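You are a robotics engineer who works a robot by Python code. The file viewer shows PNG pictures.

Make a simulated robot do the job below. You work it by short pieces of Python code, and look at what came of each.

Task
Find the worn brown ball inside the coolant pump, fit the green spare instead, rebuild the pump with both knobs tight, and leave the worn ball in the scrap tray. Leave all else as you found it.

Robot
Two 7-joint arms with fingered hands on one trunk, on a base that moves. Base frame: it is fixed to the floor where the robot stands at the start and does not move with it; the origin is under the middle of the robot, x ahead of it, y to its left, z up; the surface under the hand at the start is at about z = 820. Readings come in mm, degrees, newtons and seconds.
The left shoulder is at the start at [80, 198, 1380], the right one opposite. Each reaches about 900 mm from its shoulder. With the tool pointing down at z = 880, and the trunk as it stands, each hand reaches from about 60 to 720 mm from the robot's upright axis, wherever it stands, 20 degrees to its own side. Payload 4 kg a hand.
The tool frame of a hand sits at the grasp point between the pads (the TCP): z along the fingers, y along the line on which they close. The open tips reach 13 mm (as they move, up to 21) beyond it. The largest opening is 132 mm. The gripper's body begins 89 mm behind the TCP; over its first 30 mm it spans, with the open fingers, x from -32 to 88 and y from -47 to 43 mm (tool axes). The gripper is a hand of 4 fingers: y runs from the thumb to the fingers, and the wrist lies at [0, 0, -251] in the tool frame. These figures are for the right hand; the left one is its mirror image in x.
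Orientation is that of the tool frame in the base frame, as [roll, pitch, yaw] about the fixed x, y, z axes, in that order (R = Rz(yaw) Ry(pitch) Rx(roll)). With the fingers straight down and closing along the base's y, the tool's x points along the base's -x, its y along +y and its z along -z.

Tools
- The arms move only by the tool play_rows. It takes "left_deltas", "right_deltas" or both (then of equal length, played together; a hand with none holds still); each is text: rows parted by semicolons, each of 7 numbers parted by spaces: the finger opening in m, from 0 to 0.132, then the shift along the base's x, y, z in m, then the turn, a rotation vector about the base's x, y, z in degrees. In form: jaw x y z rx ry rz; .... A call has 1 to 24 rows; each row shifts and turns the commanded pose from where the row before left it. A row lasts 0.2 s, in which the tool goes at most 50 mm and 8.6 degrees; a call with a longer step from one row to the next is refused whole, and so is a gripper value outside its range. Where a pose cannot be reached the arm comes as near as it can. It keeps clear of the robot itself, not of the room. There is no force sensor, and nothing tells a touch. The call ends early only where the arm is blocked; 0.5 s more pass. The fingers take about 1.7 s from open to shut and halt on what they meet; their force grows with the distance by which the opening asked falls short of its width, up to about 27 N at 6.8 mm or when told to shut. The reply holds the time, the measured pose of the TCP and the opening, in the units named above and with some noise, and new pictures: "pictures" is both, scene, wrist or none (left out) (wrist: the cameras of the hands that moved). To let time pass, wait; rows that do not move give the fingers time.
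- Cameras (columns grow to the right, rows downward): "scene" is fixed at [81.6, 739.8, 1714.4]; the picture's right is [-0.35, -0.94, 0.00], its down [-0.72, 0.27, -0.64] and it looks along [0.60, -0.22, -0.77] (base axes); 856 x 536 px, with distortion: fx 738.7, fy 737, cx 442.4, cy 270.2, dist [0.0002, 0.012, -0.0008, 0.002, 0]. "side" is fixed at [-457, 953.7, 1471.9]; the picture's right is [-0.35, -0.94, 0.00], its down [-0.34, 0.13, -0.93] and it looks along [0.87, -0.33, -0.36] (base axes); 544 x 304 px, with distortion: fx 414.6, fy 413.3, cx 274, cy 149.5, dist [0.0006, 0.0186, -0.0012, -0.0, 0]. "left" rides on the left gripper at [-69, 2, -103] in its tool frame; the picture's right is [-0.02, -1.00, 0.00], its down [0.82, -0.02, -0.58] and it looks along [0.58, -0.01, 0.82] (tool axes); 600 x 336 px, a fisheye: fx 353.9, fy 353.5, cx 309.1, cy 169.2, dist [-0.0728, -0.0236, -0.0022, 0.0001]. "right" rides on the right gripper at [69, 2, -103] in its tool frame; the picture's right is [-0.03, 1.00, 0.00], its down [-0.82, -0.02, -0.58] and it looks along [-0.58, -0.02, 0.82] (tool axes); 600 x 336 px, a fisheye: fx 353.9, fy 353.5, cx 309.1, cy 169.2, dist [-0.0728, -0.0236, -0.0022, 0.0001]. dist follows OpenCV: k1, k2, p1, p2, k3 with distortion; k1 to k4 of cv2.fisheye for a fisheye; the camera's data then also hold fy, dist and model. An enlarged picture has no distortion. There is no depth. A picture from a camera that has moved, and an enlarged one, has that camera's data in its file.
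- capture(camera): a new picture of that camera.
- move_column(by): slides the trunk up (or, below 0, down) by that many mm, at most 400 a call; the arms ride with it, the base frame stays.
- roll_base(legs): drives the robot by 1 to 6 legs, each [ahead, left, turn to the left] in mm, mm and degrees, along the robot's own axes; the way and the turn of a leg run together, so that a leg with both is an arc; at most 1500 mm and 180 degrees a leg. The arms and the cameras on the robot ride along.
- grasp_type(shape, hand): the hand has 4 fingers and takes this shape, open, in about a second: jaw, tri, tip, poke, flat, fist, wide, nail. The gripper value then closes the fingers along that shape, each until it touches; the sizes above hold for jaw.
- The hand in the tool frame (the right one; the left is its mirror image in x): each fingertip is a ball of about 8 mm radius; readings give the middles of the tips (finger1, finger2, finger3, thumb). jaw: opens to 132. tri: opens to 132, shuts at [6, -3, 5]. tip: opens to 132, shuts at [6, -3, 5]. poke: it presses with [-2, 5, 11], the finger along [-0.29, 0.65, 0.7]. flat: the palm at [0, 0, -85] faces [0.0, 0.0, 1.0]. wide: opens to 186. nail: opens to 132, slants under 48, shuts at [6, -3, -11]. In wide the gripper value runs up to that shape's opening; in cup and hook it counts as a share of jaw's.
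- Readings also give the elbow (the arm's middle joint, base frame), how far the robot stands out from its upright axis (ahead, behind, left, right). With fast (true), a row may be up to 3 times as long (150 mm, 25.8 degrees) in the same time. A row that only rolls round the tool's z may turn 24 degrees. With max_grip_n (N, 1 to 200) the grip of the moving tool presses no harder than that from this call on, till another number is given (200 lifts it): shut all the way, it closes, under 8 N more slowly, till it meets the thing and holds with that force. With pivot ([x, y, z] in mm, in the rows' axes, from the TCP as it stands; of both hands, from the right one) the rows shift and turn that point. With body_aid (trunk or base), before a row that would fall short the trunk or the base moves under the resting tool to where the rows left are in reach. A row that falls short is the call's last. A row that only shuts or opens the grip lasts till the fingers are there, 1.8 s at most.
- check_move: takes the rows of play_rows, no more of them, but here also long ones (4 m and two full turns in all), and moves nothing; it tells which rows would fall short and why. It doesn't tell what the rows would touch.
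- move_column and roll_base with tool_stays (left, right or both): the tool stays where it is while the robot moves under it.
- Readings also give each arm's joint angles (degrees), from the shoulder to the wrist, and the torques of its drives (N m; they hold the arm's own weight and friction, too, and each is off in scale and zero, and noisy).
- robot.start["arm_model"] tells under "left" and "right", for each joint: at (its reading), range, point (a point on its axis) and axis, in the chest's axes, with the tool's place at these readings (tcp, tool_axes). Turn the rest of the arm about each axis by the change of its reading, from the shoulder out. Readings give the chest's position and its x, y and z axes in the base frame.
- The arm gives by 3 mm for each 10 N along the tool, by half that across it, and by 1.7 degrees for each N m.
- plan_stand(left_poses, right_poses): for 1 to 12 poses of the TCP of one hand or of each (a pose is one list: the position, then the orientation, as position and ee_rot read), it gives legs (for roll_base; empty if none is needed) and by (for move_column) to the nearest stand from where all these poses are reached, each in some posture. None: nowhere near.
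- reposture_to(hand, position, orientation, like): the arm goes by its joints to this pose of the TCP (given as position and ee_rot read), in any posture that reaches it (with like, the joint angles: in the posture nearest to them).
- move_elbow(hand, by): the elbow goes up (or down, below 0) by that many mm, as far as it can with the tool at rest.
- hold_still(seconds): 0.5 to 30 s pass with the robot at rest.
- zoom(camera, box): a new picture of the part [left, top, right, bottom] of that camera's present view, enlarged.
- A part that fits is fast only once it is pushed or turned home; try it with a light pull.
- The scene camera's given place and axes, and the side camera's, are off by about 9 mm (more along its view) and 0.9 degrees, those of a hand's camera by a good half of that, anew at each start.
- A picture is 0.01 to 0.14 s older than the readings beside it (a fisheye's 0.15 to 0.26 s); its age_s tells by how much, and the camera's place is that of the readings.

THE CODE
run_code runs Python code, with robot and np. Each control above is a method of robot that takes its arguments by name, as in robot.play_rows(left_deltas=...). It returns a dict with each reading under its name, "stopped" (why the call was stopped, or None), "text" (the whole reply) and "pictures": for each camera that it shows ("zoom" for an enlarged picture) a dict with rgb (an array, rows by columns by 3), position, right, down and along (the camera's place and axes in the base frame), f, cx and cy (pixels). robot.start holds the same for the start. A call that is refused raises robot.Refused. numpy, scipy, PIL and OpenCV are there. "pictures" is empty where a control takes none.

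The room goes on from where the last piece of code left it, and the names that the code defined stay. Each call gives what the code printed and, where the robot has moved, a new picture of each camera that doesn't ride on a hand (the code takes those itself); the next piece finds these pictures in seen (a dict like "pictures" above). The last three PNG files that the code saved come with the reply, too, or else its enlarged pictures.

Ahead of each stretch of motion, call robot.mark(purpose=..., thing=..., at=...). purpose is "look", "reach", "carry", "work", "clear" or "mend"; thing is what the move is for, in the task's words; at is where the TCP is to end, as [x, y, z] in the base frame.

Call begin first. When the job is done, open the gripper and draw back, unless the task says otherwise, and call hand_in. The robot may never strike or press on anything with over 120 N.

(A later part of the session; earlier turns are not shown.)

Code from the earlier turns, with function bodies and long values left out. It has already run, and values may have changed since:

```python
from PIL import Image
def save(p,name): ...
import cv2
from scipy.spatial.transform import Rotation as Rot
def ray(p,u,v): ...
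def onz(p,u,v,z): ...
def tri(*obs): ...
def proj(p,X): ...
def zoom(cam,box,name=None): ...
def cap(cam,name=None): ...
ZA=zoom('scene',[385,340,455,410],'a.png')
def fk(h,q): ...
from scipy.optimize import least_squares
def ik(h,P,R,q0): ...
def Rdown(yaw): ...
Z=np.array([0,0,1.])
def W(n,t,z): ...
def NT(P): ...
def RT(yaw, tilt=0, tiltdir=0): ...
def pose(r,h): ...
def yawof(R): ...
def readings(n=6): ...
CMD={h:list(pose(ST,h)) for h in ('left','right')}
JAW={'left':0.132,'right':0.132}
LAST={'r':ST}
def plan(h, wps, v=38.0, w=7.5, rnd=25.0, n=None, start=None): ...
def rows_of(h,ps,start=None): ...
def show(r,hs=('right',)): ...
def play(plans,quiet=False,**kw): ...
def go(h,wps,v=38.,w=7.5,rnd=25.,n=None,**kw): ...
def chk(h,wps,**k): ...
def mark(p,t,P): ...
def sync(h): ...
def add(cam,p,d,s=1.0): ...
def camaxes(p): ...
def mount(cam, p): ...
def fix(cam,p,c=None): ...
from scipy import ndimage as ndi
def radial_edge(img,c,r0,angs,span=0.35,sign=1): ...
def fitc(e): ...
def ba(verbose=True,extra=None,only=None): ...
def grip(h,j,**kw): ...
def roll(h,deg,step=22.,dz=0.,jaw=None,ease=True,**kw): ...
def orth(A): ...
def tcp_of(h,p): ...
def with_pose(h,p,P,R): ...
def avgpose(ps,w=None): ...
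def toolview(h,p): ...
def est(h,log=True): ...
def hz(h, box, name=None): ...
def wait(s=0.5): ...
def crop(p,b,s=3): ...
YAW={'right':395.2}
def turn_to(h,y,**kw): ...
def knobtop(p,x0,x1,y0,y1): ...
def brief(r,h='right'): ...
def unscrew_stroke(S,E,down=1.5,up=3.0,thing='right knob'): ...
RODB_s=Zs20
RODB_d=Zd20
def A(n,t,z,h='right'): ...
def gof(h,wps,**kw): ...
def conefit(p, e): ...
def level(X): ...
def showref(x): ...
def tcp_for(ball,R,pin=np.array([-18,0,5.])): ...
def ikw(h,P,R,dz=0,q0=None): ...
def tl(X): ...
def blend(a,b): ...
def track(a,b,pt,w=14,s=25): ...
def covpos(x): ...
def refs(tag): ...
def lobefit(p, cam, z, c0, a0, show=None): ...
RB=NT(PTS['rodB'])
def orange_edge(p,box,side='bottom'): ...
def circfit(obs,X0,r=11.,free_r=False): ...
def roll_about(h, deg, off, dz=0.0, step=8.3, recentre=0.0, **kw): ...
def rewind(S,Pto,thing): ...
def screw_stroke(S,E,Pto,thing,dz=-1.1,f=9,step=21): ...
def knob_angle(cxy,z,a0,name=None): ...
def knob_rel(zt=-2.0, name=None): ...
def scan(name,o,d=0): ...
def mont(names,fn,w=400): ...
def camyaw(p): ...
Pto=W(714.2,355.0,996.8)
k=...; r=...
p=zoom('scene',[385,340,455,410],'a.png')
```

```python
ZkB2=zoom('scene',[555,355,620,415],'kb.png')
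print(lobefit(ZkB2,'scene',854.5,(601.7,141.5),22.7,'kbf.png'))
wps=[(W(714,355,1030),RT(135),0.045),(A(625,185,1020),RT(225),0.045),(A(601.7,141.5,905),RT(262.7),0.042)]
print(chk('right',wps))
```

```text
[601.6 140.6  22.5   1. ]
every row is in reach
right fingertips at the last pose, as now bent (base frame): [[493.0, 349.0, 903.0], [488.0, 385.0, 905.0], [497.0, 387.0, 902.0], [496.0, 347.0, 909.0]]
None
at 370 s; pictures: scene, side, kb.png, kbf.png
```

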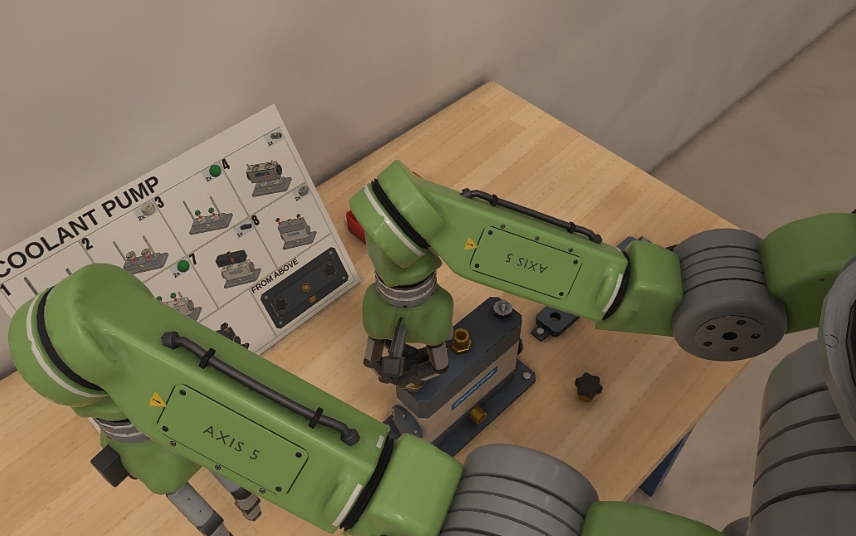

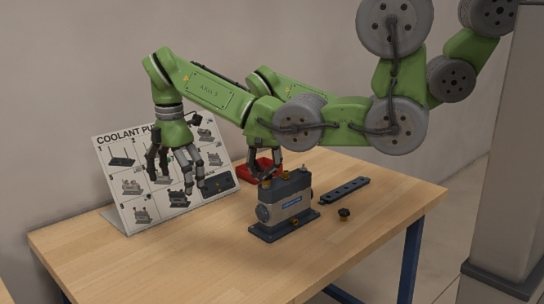

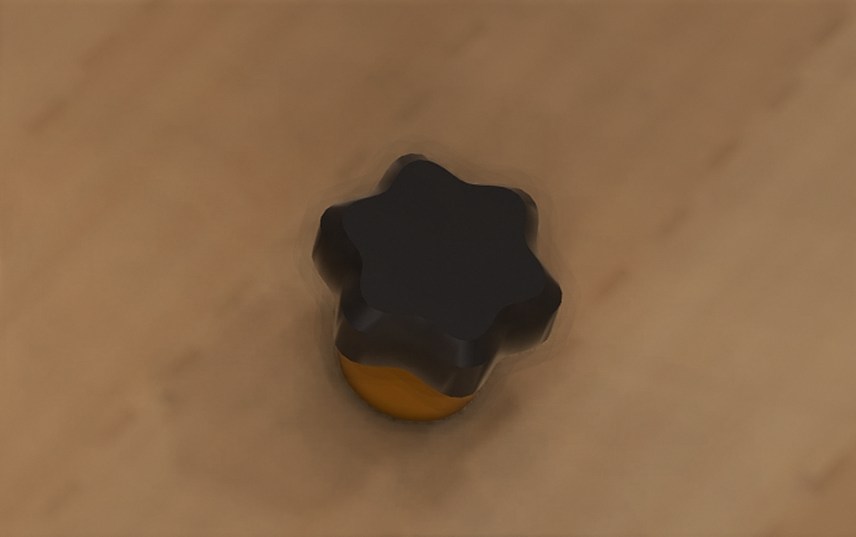

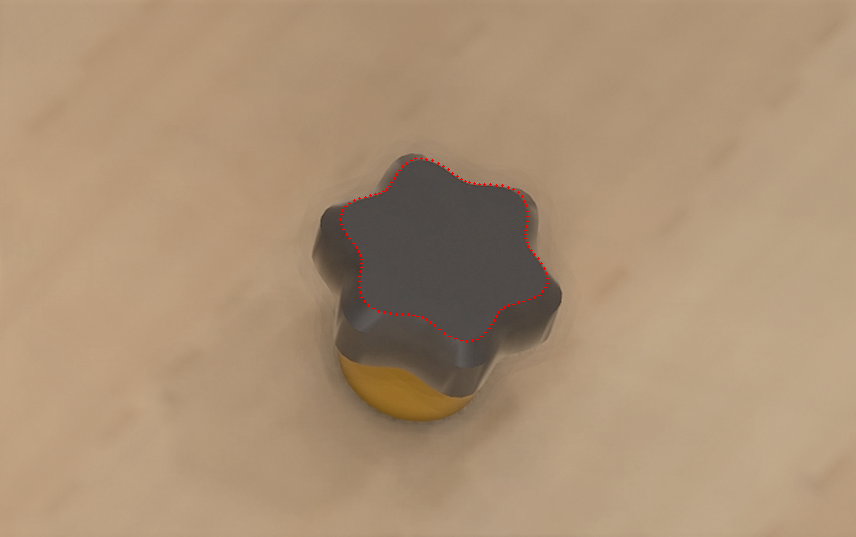

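```python
mark('clear','left knob',W(714,355,1035))
brief(grip('right',0.045,quiet=True))
print(LAST['r']['right_fingertips'])
mark('reach','right knob',W(601.7,141,852))
wps=[(W(714,355,1030),RT(135),0.045),(A(625,185,1020),RT(225),0.045),(A(601.7,141.0,905),RT(262.5),0.042)]
r=go('right',wps);YAW['right']=262.5
pA=zoom('scene',[385,340,455,410],'a.png')
print('now ',lobefit(pA,'scene',1008.2,(713.4,356.2),25,'f1.png'))
Rk=hz('right',[200,60,420,280],'h.png')
```

```text
t 372.2 [ 713.6  354.4 1002.8] cmd [714.2 355.  996.8] yaw 128.0 tips y [30.6, 30.4, -30.7, -30.6] tq [-0.79, 12.38, 14.21, 9.21, 0.12, 0.07, 0.25] chest z 1433.8 
[[19.0, 30.6, 5.2], [-18.3, 30.4, 4.8], [-18.0, -30.7, 5.0], [17.5, -30.6, 4.7]]
right t 377.4 NT [601.7 141.2 905.7] yaw 262.4 err [0.8 0.5 5.7] [-0.2  0.3 -0.1] open 42.6 stopped None
   tips [[18.1, 28.9, 4.8], [-18.2, 28.6, 5.0], [-17.7, -28.6, 4.9], [17.9, -28.8, 5.0]] q [-20.3, -37.8, 60.7, 73.6, 139.6, 119.1, -12.2] tq [-1.16, 3.18, 11.84, 9.01, 0.02, 0.02, 0.23]
now  [713.9 356.2   7.4   1. ]
at 377 s; pictures: scene, side, a.png, f1.png, h.png
```

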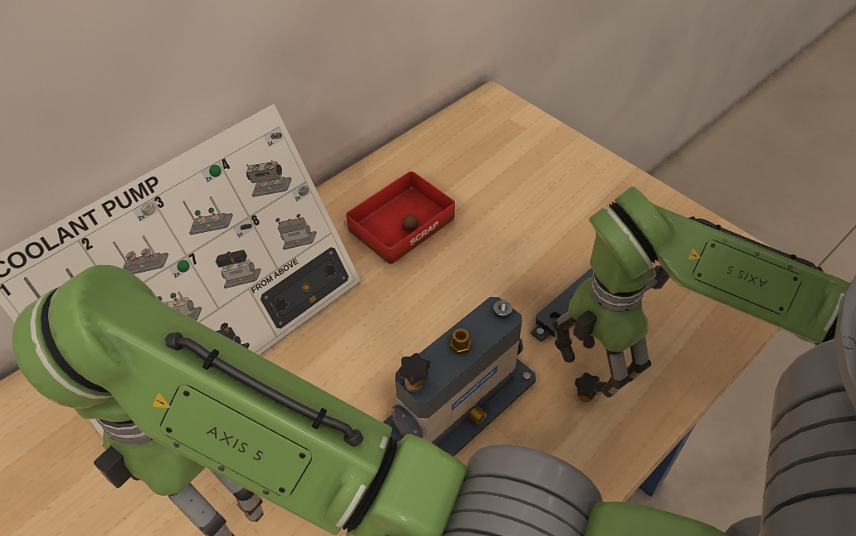

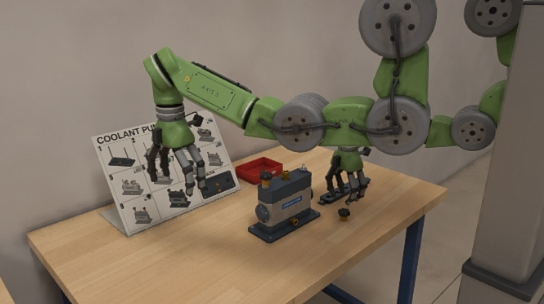

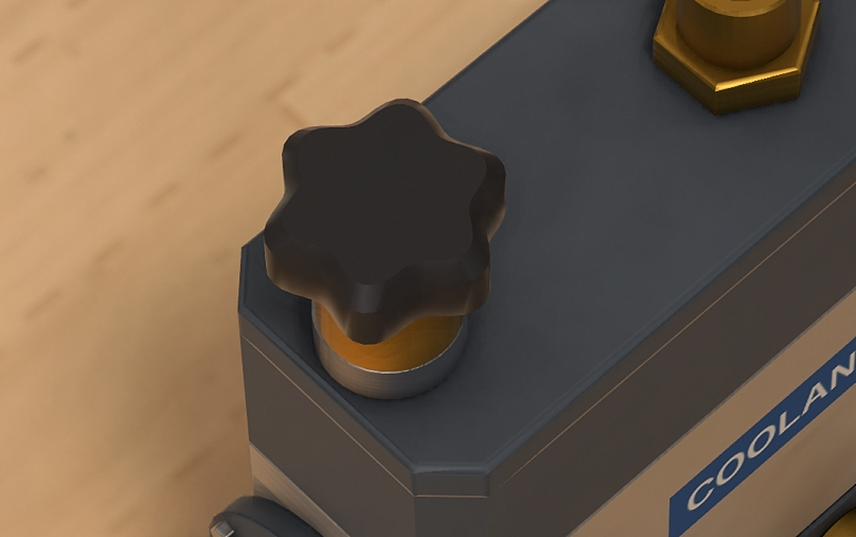

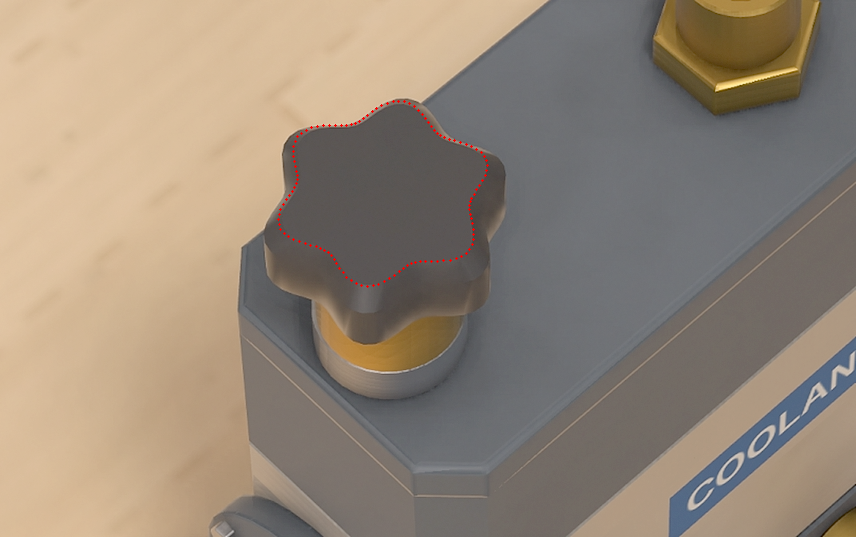

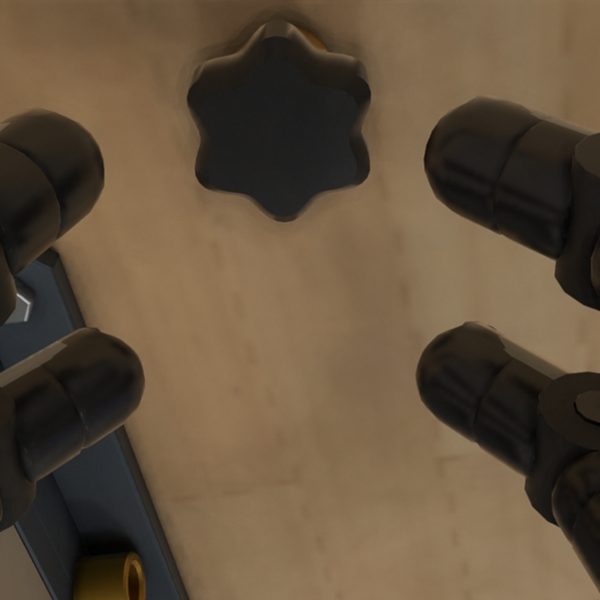

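```python
def outline(p,ang,c=(713.9,356.2),z=1008.2,col=(255,0,0),im=None,s=1.0):
    q=fix('scene',p);th=np.radians(np.arange(0,360,3.));r_=(14.3+1.6*np.cos(6*(th-np.radians(ang))))*s
    u=proj(q,np.array([W(c[0]+a*np.cos(t),c[1]+a*np.sin(t),z) for a,t in zip(r_,th)]))
    if im is None: im=np.clip((p['rgb']/255.)**.5*255,0,255).astype(np.uint8).copy()
    for x,y in u: cv2.circle(im,(int(round(x)),int(round(y))),1,col,-1)
    return im
i1=outline(p,7.4,s=1.02);i2=outline(p,25,s=1.02);i0=np.clip((p['rgb']/255.)**.5*255,0,255).astype(np.uint8)
cr=lambda a:cv2.resize(a[60:320,240:540],None,fx=2,fy=2,interpolation=cv2.INTER_CUBIC)
Image.fromarray(np.hstack([cr(i0),cr(i1),cr(i2)])).save('m.png')
np.set_printoptions(precision=3)
print(lobefit(ZA,'scene',1008.2,(713.9,356.2),0.7),lobefit(pA,'scene',1008.2,(713.9,356.2),7.4))
np.set_printoptions(precision=1)
```

```text
[713.989 356.051   0.665   1.029] [713.896 356.174   7.402   1.029]
at 377 s; pictures: m.png
```

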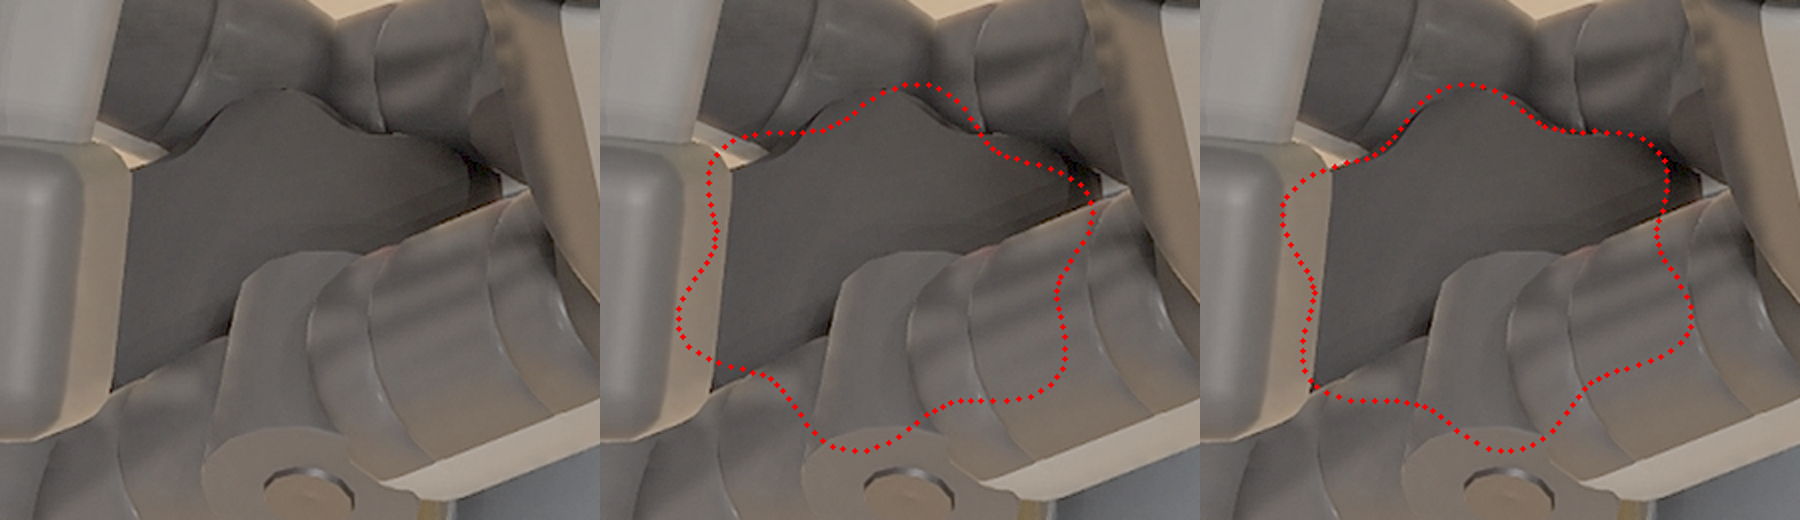

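```python
print(lobefit(Rk,'right',854.5,(601.7,141.0),22.5,'f1.png'))
pk=zoom('scene',[555,355,620,415],'kb.png')
print(est('right'))
```

```text
[602.2 141.   21.2   1.1]
(array([496.8, 367.3, 906.2]), array([[ 0.3, -1. , -0. ],
       [-1. , -0.3, -0. ],
       [ 0. ,  0. , -1. ]]))
at 377 s; pictures: f1.png, kb.png
```

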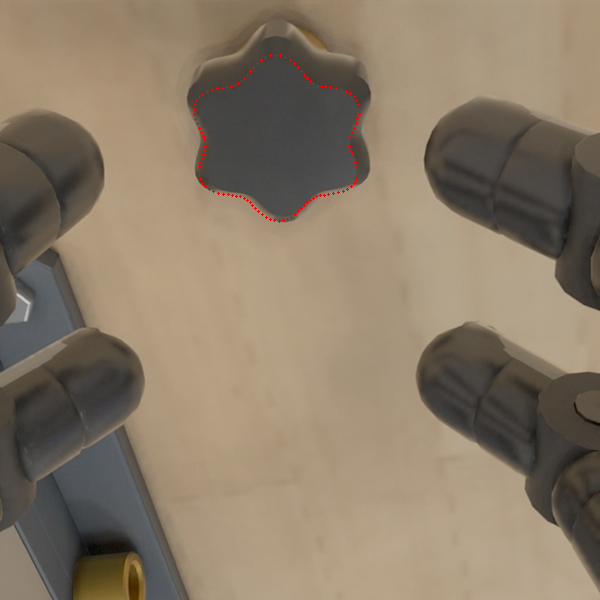

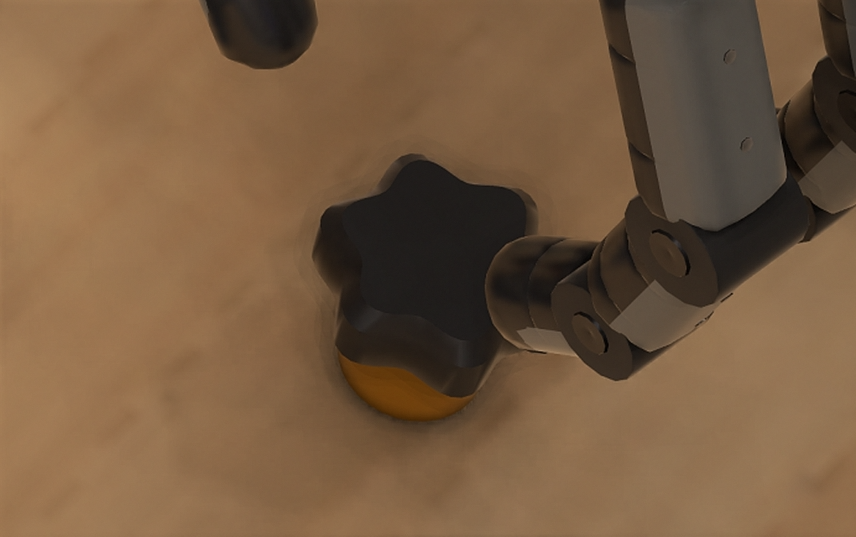

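```python
r=go('right',[(A(601.9,140.9,850.9),RT(262.0),0.040)],v=22);YAW['right']=262.0
print(knob_rel(zt=-3,name='k.png')[0])
pk=zoom('scene',[555,355,620,415],'kb.png')
```

```text
right t 378.8 NT [603.8 141.4 851.4] yaw 262.4 err [2.7 0.8 5.5] [-0.3  0.2  0.4] open 41.4 stopped None
   tips [[18.1, 28.9, 4.8], [-18.2, 28.6, 5.0], [-17.7, -28.6, 4.9], [17.9, -28.8, 5.0]] q [-20.1, -32.5, 51.6, 71.1, 144.5, 110.0, -7.6] tq [-1.15, 3.04, 11.89, 9.0, 0.11, -0.08, 0.31]
[2.9 0.5 0.1]
at 379 s; pictures: scene, side, k.png, kb.png
```

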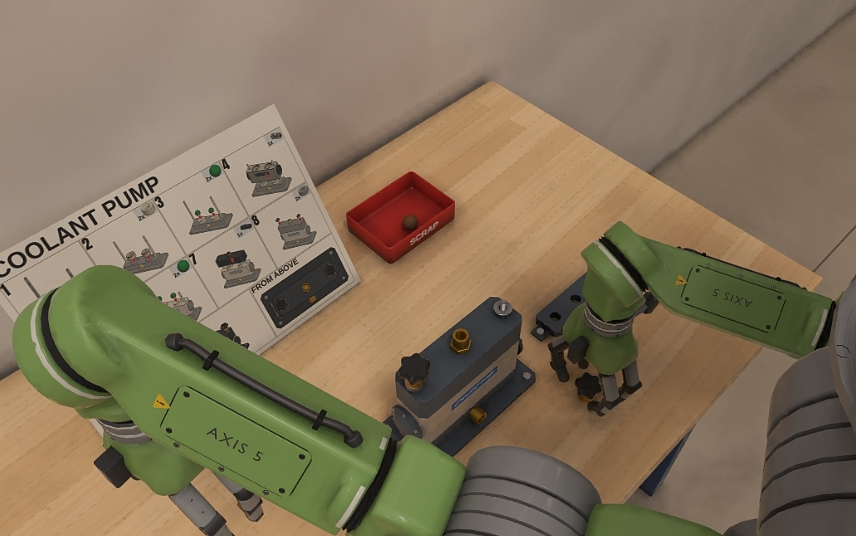

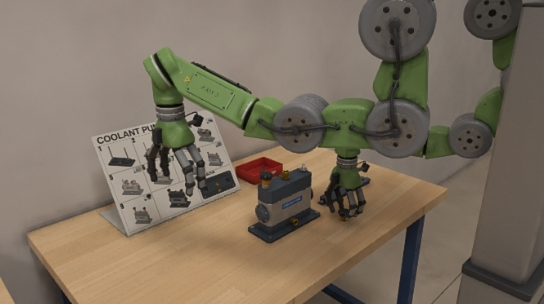

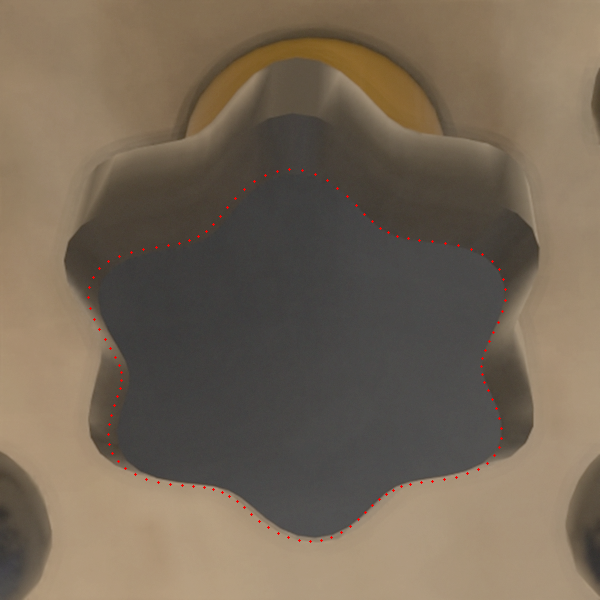

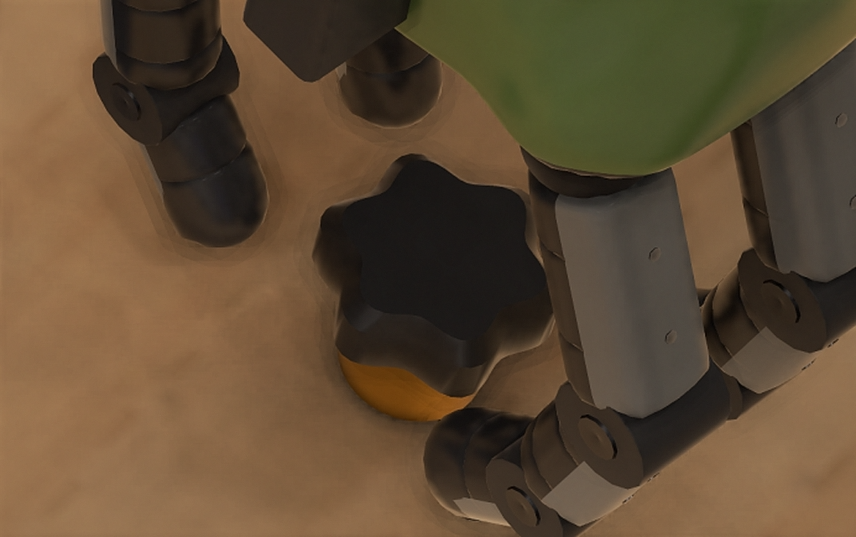

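```python
def knob_fit(p=None,name='k.png',s=1.015,x0=None):
    from scipy.optimize import minimize
    if p is None: p=zoom('right',[240,95,360,215])
    q=fix('right',toolview('right',p))
    g=ndi.gaussian_filter(p['rgb'].astype(float).mean(2),1.2)
    G=np.hypot(ndi.sobel(g,0),ndi.sobel(g,1));G=np.minimum(G,np.percentile(G,97));G=ndi.gaussian_filter(np.sqrt(G),1.5)
    th=np.radians(np.arange(0,360,3.))
    def pts(x):
        r=(14.3+1.6*np.cos(6*(th+np.radians(x[2]))))*s
        return proj(q,np.stack([x[0]+r*np.cos(th),x[1]+r*np.sin(th),0*th+x[3]],1))
    def cost(x):
        u=pts(x);return -ndi.map_coordinates(G,[u[:,1],u[:,0]],order=1).mean()
    st=[[a-0.65*(z+2),b,c,z] for a in np.arange(-3,3.1,1) for b in (-1.5,0,1.5) for c in (-6,0,6) for z in (-5,-2,1,4)]
    st=sorted(st,key=cost)[:6]
    best=min((minimize(cost,x,method='Nelder-Mead',options={'initial_simplex':np.array(x)+np.vstack([np.zeros(4),np.diag([.4,.4,2,1])]),'xatol':.02,'fatol':.001}) for x in st),key=lambda s:s.fun)
    im=np.clip((p['rgb']/255.)**.6*255,0,255).astype(np.uint8).copy()
    for u,v in pts(best.x): cv2.circle(im,(int(round(u)),int(round(v))),1,(255,0,0),-1)
    Image.fromarray(im).save(name);return best.x
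print(knob_fit())
for nm_ in ['R12','R13','RA2']: print(nm_,knob_fit(globals()[nm_],'k2.png'),NT(np.array(globals()[nm_]['position'])))
zoom('side',[320,185,370,230],'s.png');
```

```text
[-0.1  0.5  0.4  1.3]
R12 [ 10.9   1.1   1.  -11.7] [ 686.4  267.7 1113.9]
R13 [-0.1  0.1  0.4 -1.9] [ 687.   268.  1108.8]
RA2 [ 12.2   0.9   1.1 -13.8] [ 682.   415.6 1109.9]
at 379 s; pictures: k.png, k2.png, s.png
```

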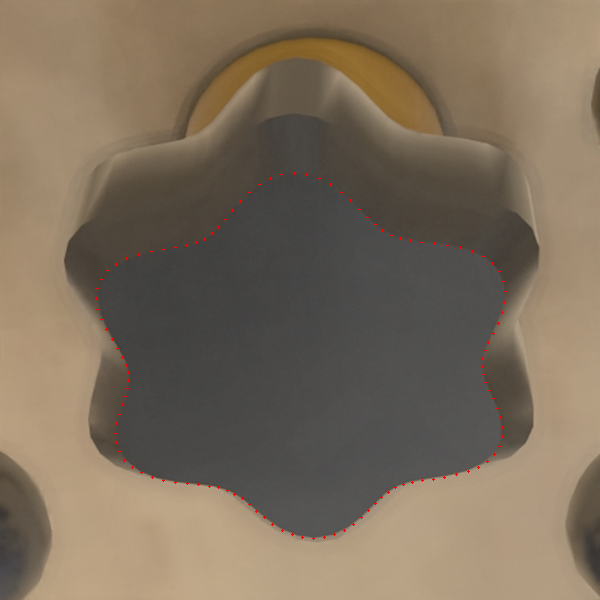

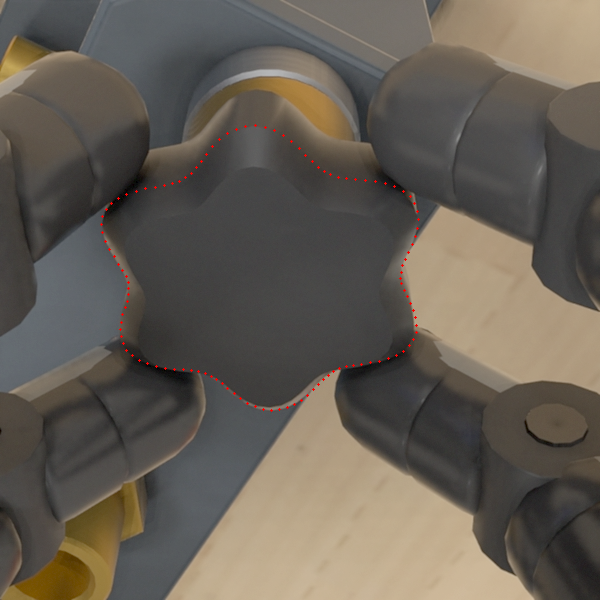

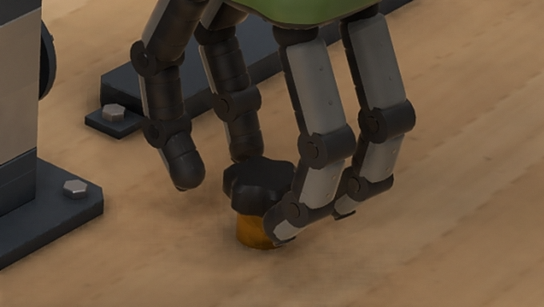

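```python
P,R=CMD['right'];P2=P-Z*2.8
r=play({'right':[(P2,R,0.040),(P2,R,0.0)]},max_grip_n=7,quiet=True);brief(r)
print(r['right_fingertips'],r['right_opening'])
print(knob_fit())
```

```text
t 380.7 [601.9 141.2 848.3] cmd [601.1 140.6 843.1] yaw 262.4 tips y [16.0, 16.8, -15.6, -14.9] tq [-0.96, 3.45, 11.84, 9.16, 0.07, 0.04, 0.23] chest z 1428.6 
[[17.7, 16.0, 4.7], [-18.7, 16.8, 5.6], [-17.9, -15.6, 4.8], [19.3, -14.9, 5.5]] 16.1
[ 0.1  0.5  0.  -5. ]
at 381 s; pictures: scene, side, k.png
```

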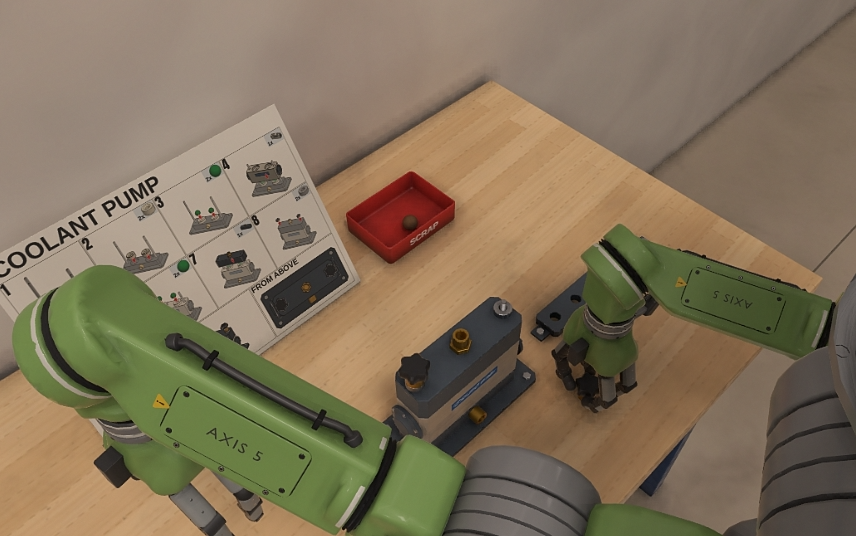

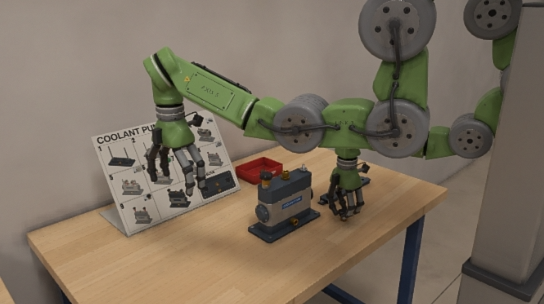

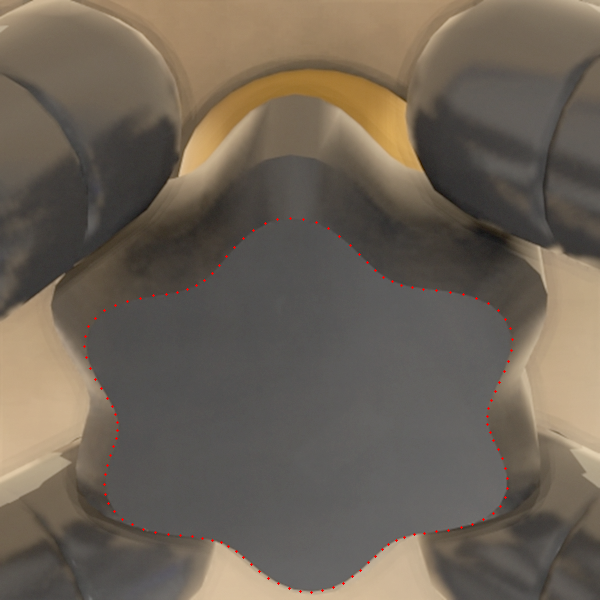

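```python
mark('carry','right knob',W(713.9,204.3,1008))
wps=[(A(602,141,900),RT(275),0.0),(A(625,155,1022),RT(345),0.0),(W(713.3,203.8,1022.0),RT(412),0.0)]
chk('right',wps)
r=go('right',wps);YAW['right']=412
sK=zoom('scene',[470,250,540,330],'a.png');dK=zoom('side',[290,140,322,185],'s.png')
print(knob_fit())
```

```text
every row is in reach
right fingertips at the last pose, as now bent (base frame): [[594.0, 484.0, 1023.0], [586.0, 449.0, 1023.0], [554.0, 457.0, 1023.0], [565.0, 493.0, 1023.0]]
right t 385.7 NT [ 713.5  205.1 1028.4] yaw 52.0 err [0.2 1.3 6.4] [0.3 0.2 0. ] open 15.8 stopped None
   tips [[17.9, 15.3, 5.9], [-17.6, 15.6, 4.3], [-17.2, -14.5, 4.9], [18.7, -13.7, 4.7]] q [-22.8, -16.3, 87.4, 33.5, 132.3, 131.6, -166.8] tq [-0.7, 8.65, 15.6, 9.0, 0.18, -0.02, 0.2]
[-0.3  0.1  0.2 -4.5]
at 386 s; pictures: scene, side, a.png, s.png, k.png
```

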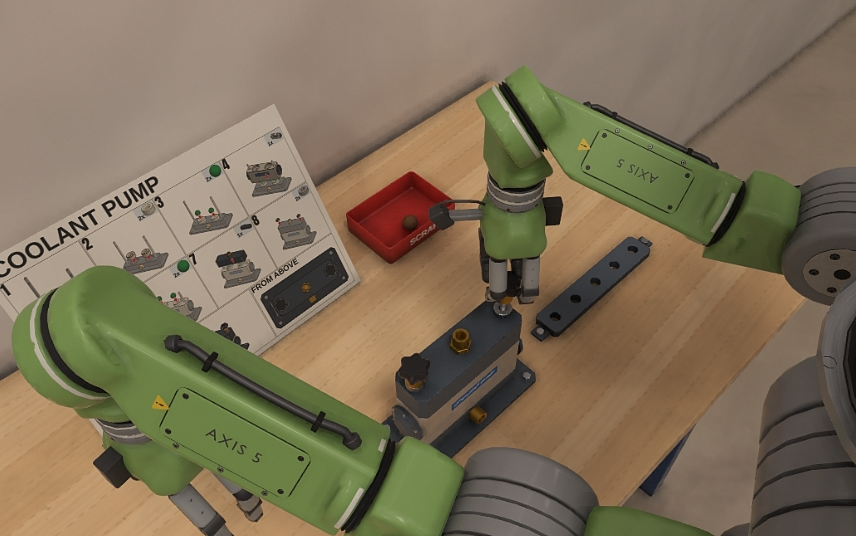

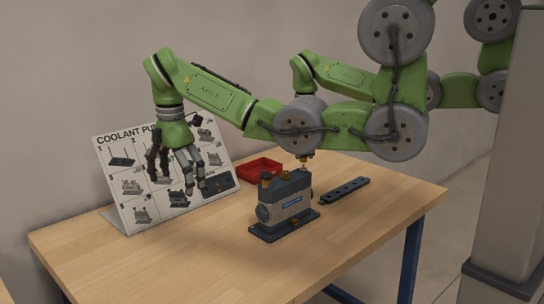

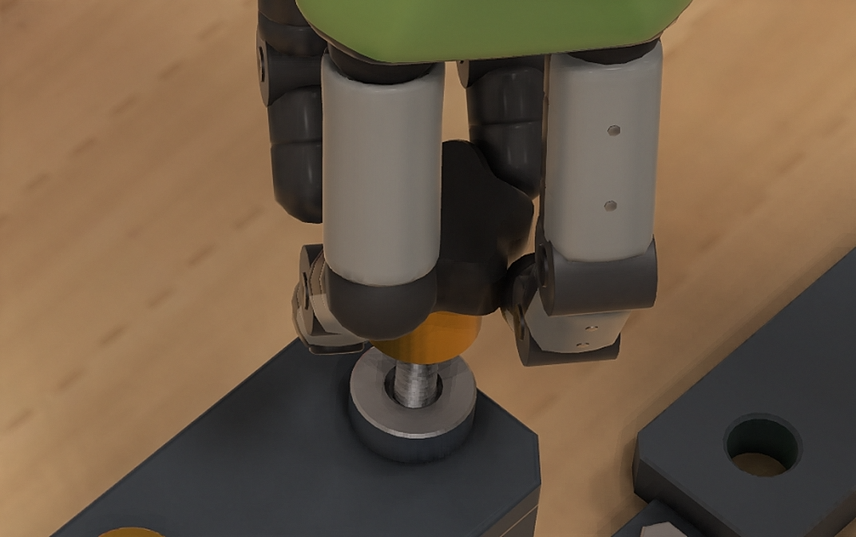

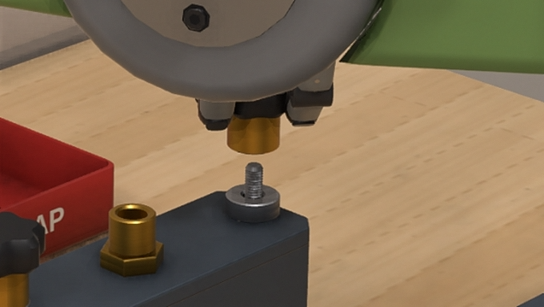

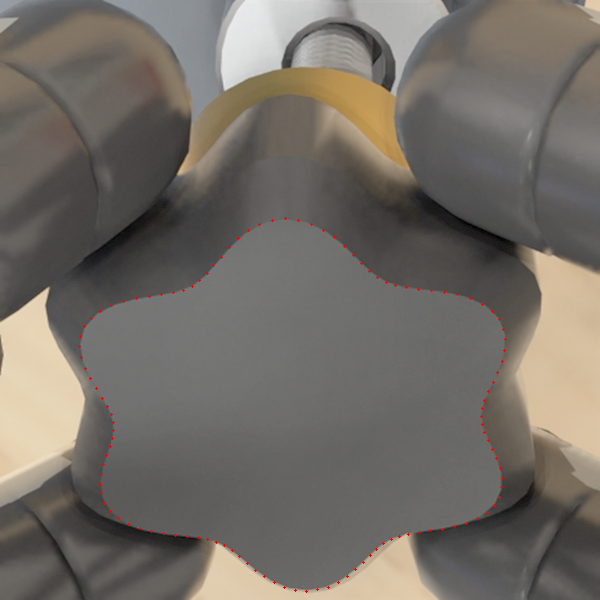

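```python
es,_=orange_edge(sK,[372,300,482,375]);ed,_=orange_edge(dK,[225,110,285,160])
es=es[3:-3];ed=ed[2:-2]
hK=zoom('right',[240,75,360,195]);Image.fromarray(hK['rgb']).save('h.png')
X2,cst,sd=circfit([(fix('scene',sK),es,1.),(fix('side',dK),ed,.7)],W(713.5,205,1001))
print(NT(X2),cst,sd,'rod',NT(RB), NT(tri([fix('scene',RODB_s[0]),fix('side',RODB_d[0])],[RODB_s[1],RODB_d[1]])) if False else '')
# rod top in the side picture, now
q=fix('side',dK);print('rod proj side',proj(q,np.array([W(713.4,205.0,990.8),W(713.9,204.3,990.2),X2])))
q=fix('scene',sK);print('rod proj scene',proj(q,np.array([W(713.4,205.0,990.8),W(713.9,204.3,990.2),W(713.4,205.0,976),W(713.9,204.3,976)])))
im=cv2.resize(dK['rgb'][100:230,200:310],None,fx=5,fy=5,interpolation=cv2.INTER_CUBIC);Image.fromarray(im).save('s.png')
```

```text
[ 713.1  206.  1001. ] 1.951240502416534 [0.2 0.2 0.2] rod [736.5 -94.8 990.2] 
rod proj side [[253.8 164.6]
 [253.9 165.1]
 [253.2 143.7]]
rod proj scene [[418.3 345.1]
 [418.7 343.4]
 [413.  392.5]
 [413.6 388.9]]
at 386 s; pictures: h.png, s.png
```

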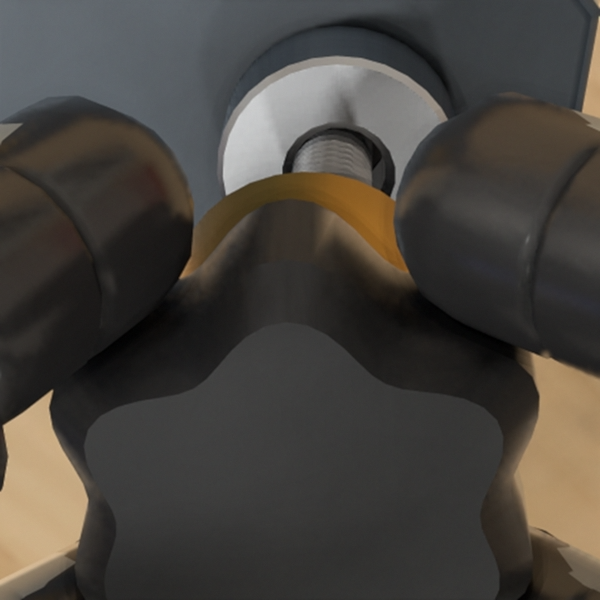

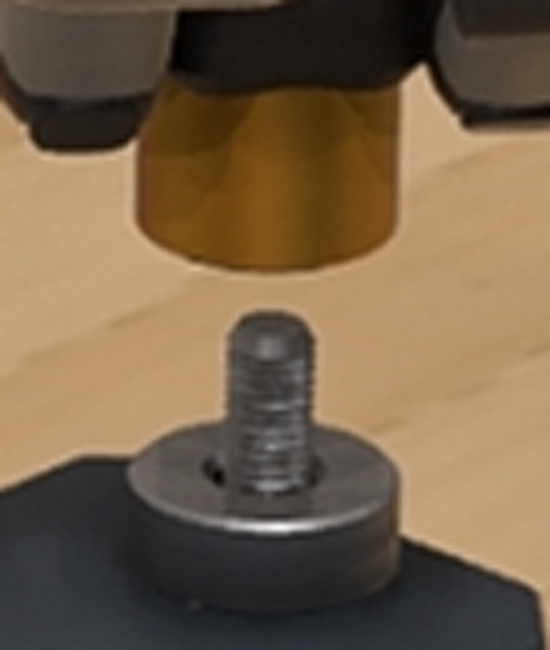

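```python
q=fix('right',toolview('right',hK))
print(proj(q,np.array([[0,0,z_] for z_ in (-4.5,27.5,38,44,52.4)])))
eh,_=orange_edge(hK,[200,160,400,240],'top');eh=eh[5:-5]
th=np.radians(np.arange(0,360,1.));ring=np.stack([np.cos(th),np.sin(th),0*th],1)
def f(x):
    u=proj(q,np.array([x[0],x[1],27.5])+ring*11);return np.linalg.norm(eh[:,None]-u[None],axis=2).min(1)
print('sleeve in tool',least_squares(f,[0,0],diff_step=1e-2,x_scale=1).x if False else min(((f([a,b]).mean(),a,b) for a in np.arange(-3,3,.1) for b in np.arange(-3,3,.1))))
im=cv2.resize(np.clip((hK['rgb']/255.)**.7*255,0,255).astype(np.uint8)[100:220,260:420],None,fx=5,fy=5,interpolation=cv2.INTER_CUBIC)
for (yy,col) in [(0,(255,0,0)),(1.5,(0,255,0))]:
    for sgn in (-1,1):
        u=proj(q,np.array([[0,yy+sgn*4.0,z_] for z_ in np.arange(38,56,1.)]))
        for a,b in u: cv2.circle(im,(int((a-260+.5)*5),int((b-100+.5)*5)),2,col,-1)
Image.fromarray(im).save('h.png')
P,R=pose(LAST['r'],'right');print('tool x,y in table',NT(R[:,0]*10),NT(R[:,1]*10))
```

```text
[[295.8 516.3]
 [309.2 295.3]
 [312.7 239.1]
 [314.4 209.7]
 [316.8 171.4]]
sleeve in tool (np.float64(1.0348903255537247), np.float64(0.400000000000003), np.float64(0.20000000000000284))
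tool x,y in table [6.2 7.9 0. ] [ 7.9 -6.2 -0.1]
at 386 s; pictures: h.png
```

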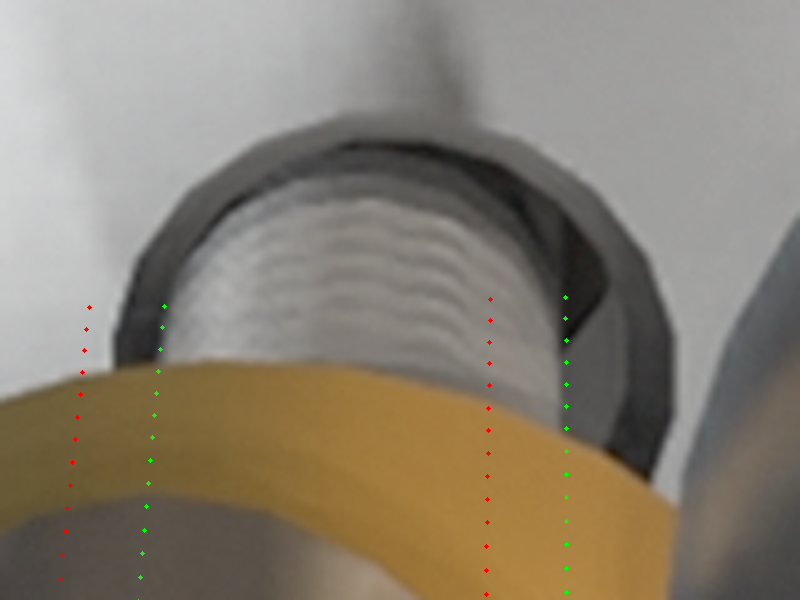

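```python
r=go('right',[(W(713.9,202.8,1014.0),RT(412),0.0),(W(713.9,202.8,1000.5),RT(412),0.0)],v=6,rnd=0)
sK=zoom('scene',[470,270,540,340],'a.png');dK=zoom('side',[290,145,322,185],'s.png')
print(knob_fit())
```

```text
right t 387.1 NT [ 713.   204.9 1008.8] yaw 51.9 err [-0.9  2.1  8.3] [ 0.2  0.1 -0.1] open 16.2 stopped None
   tips [[17.9, 15.3, 5.9], [-18.3, 14.7, 5.3], [-17.2, -14.5, 4.9], [18.7, -13.7, 4.7]] q [-22.6, -16.2, 83.9, 34.7, 134.5, 128.2, -164.8] tq [-0.26, 7.7, 13.79, 8.21, -0.08, -0.09, 0.23]
[-0.2  0.   0.3 -4.6]
at 387 s; pictures: scene, side, a.png, s.png, k.png
```

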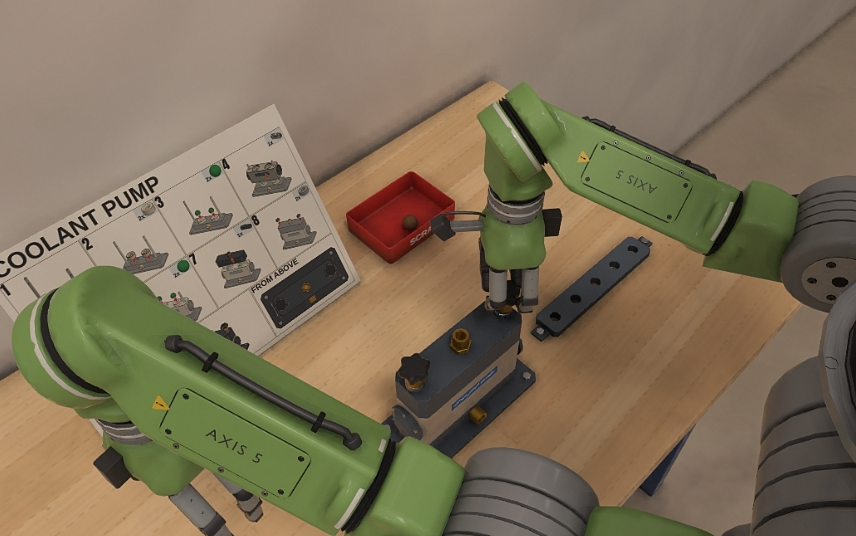

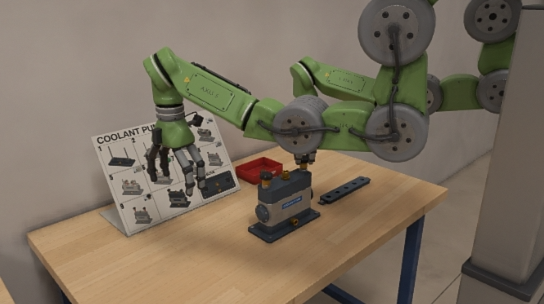

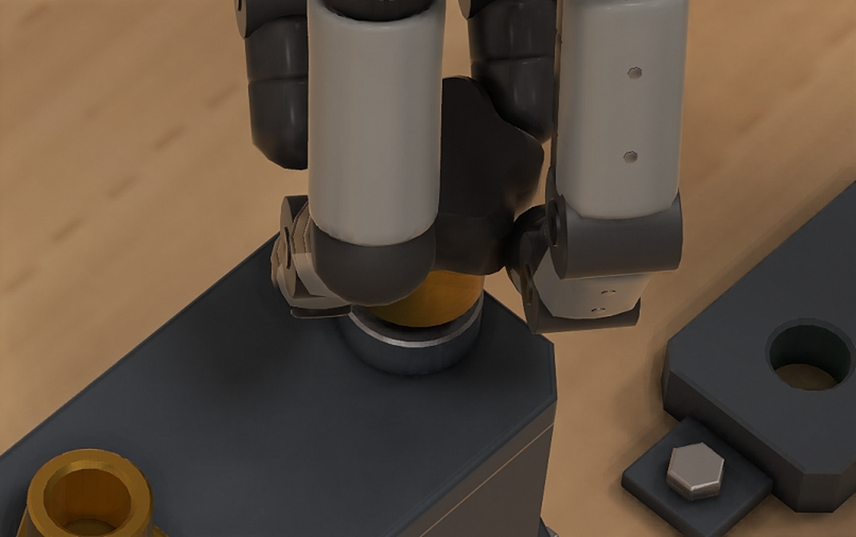

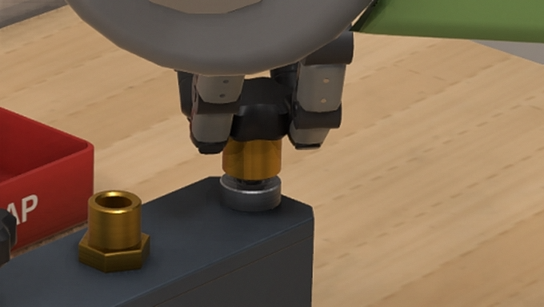

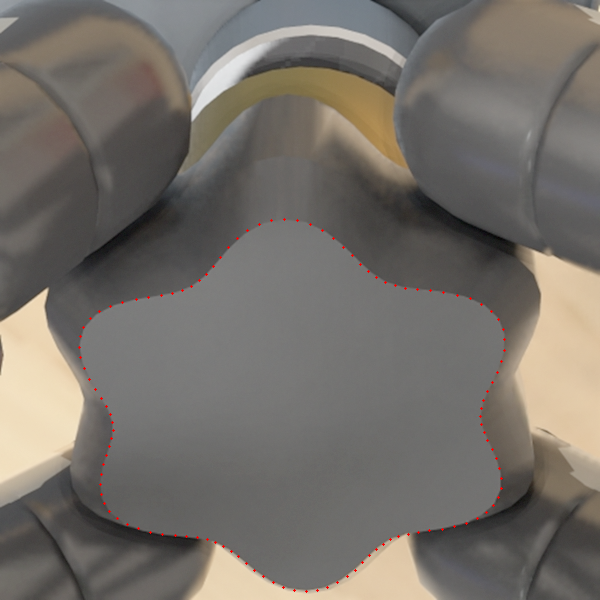

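```python
def roll_to(y,Pto,step=21.,ease=True,**kw):
    P,R=CMD['right'];deg=y-YAW['right'];n=int(np.ceil(abs(deg)/step))+(1 if ease else 0);wt=np.ones(n)
    if ease and n>2: wt[0]=wt[-1]=.5
    s=np.cumsum(wt)/wt.sum()
    r=play({'right':[(P+(Pto-P)*x,Rot.from_rotvec(Z*np.radians(deg*x)).as_matrix()@R,JAW['right']) for x in s]},quiet=True,**kw);YAW['right']=y;brief(r);return r
mark('work','right knob',W(713.9,204.3,1007.5))
r=roll_to(82,W(713.3,203.7,999.6),step=18)
print(r['right_joint angles'])
sK=zoom('scene',[470,270,540,340],'a.png');dK=zoom('side',[290,145,322,185],'s.png')
print(knob_fit())
```

```text
t 391.4 [ 714.5  203.8 1006.7] cmd [713.3 203.7 999.6] yaw 81.9 tips y [13.6, 14.3, -14.5, -13.7] tq [-0.19, 10.05, 13.75, 9.0, -0.42, -0.56, 0.3] chest z 1433.0 
[-22.5, 0.9, 39.0, 75.7, 114.2, 155.1, 144.9]
[-0.2 -0.7  0.5 -5.3]
at 391 s; pictures: scene, side, a.png, s.png, k.png
```

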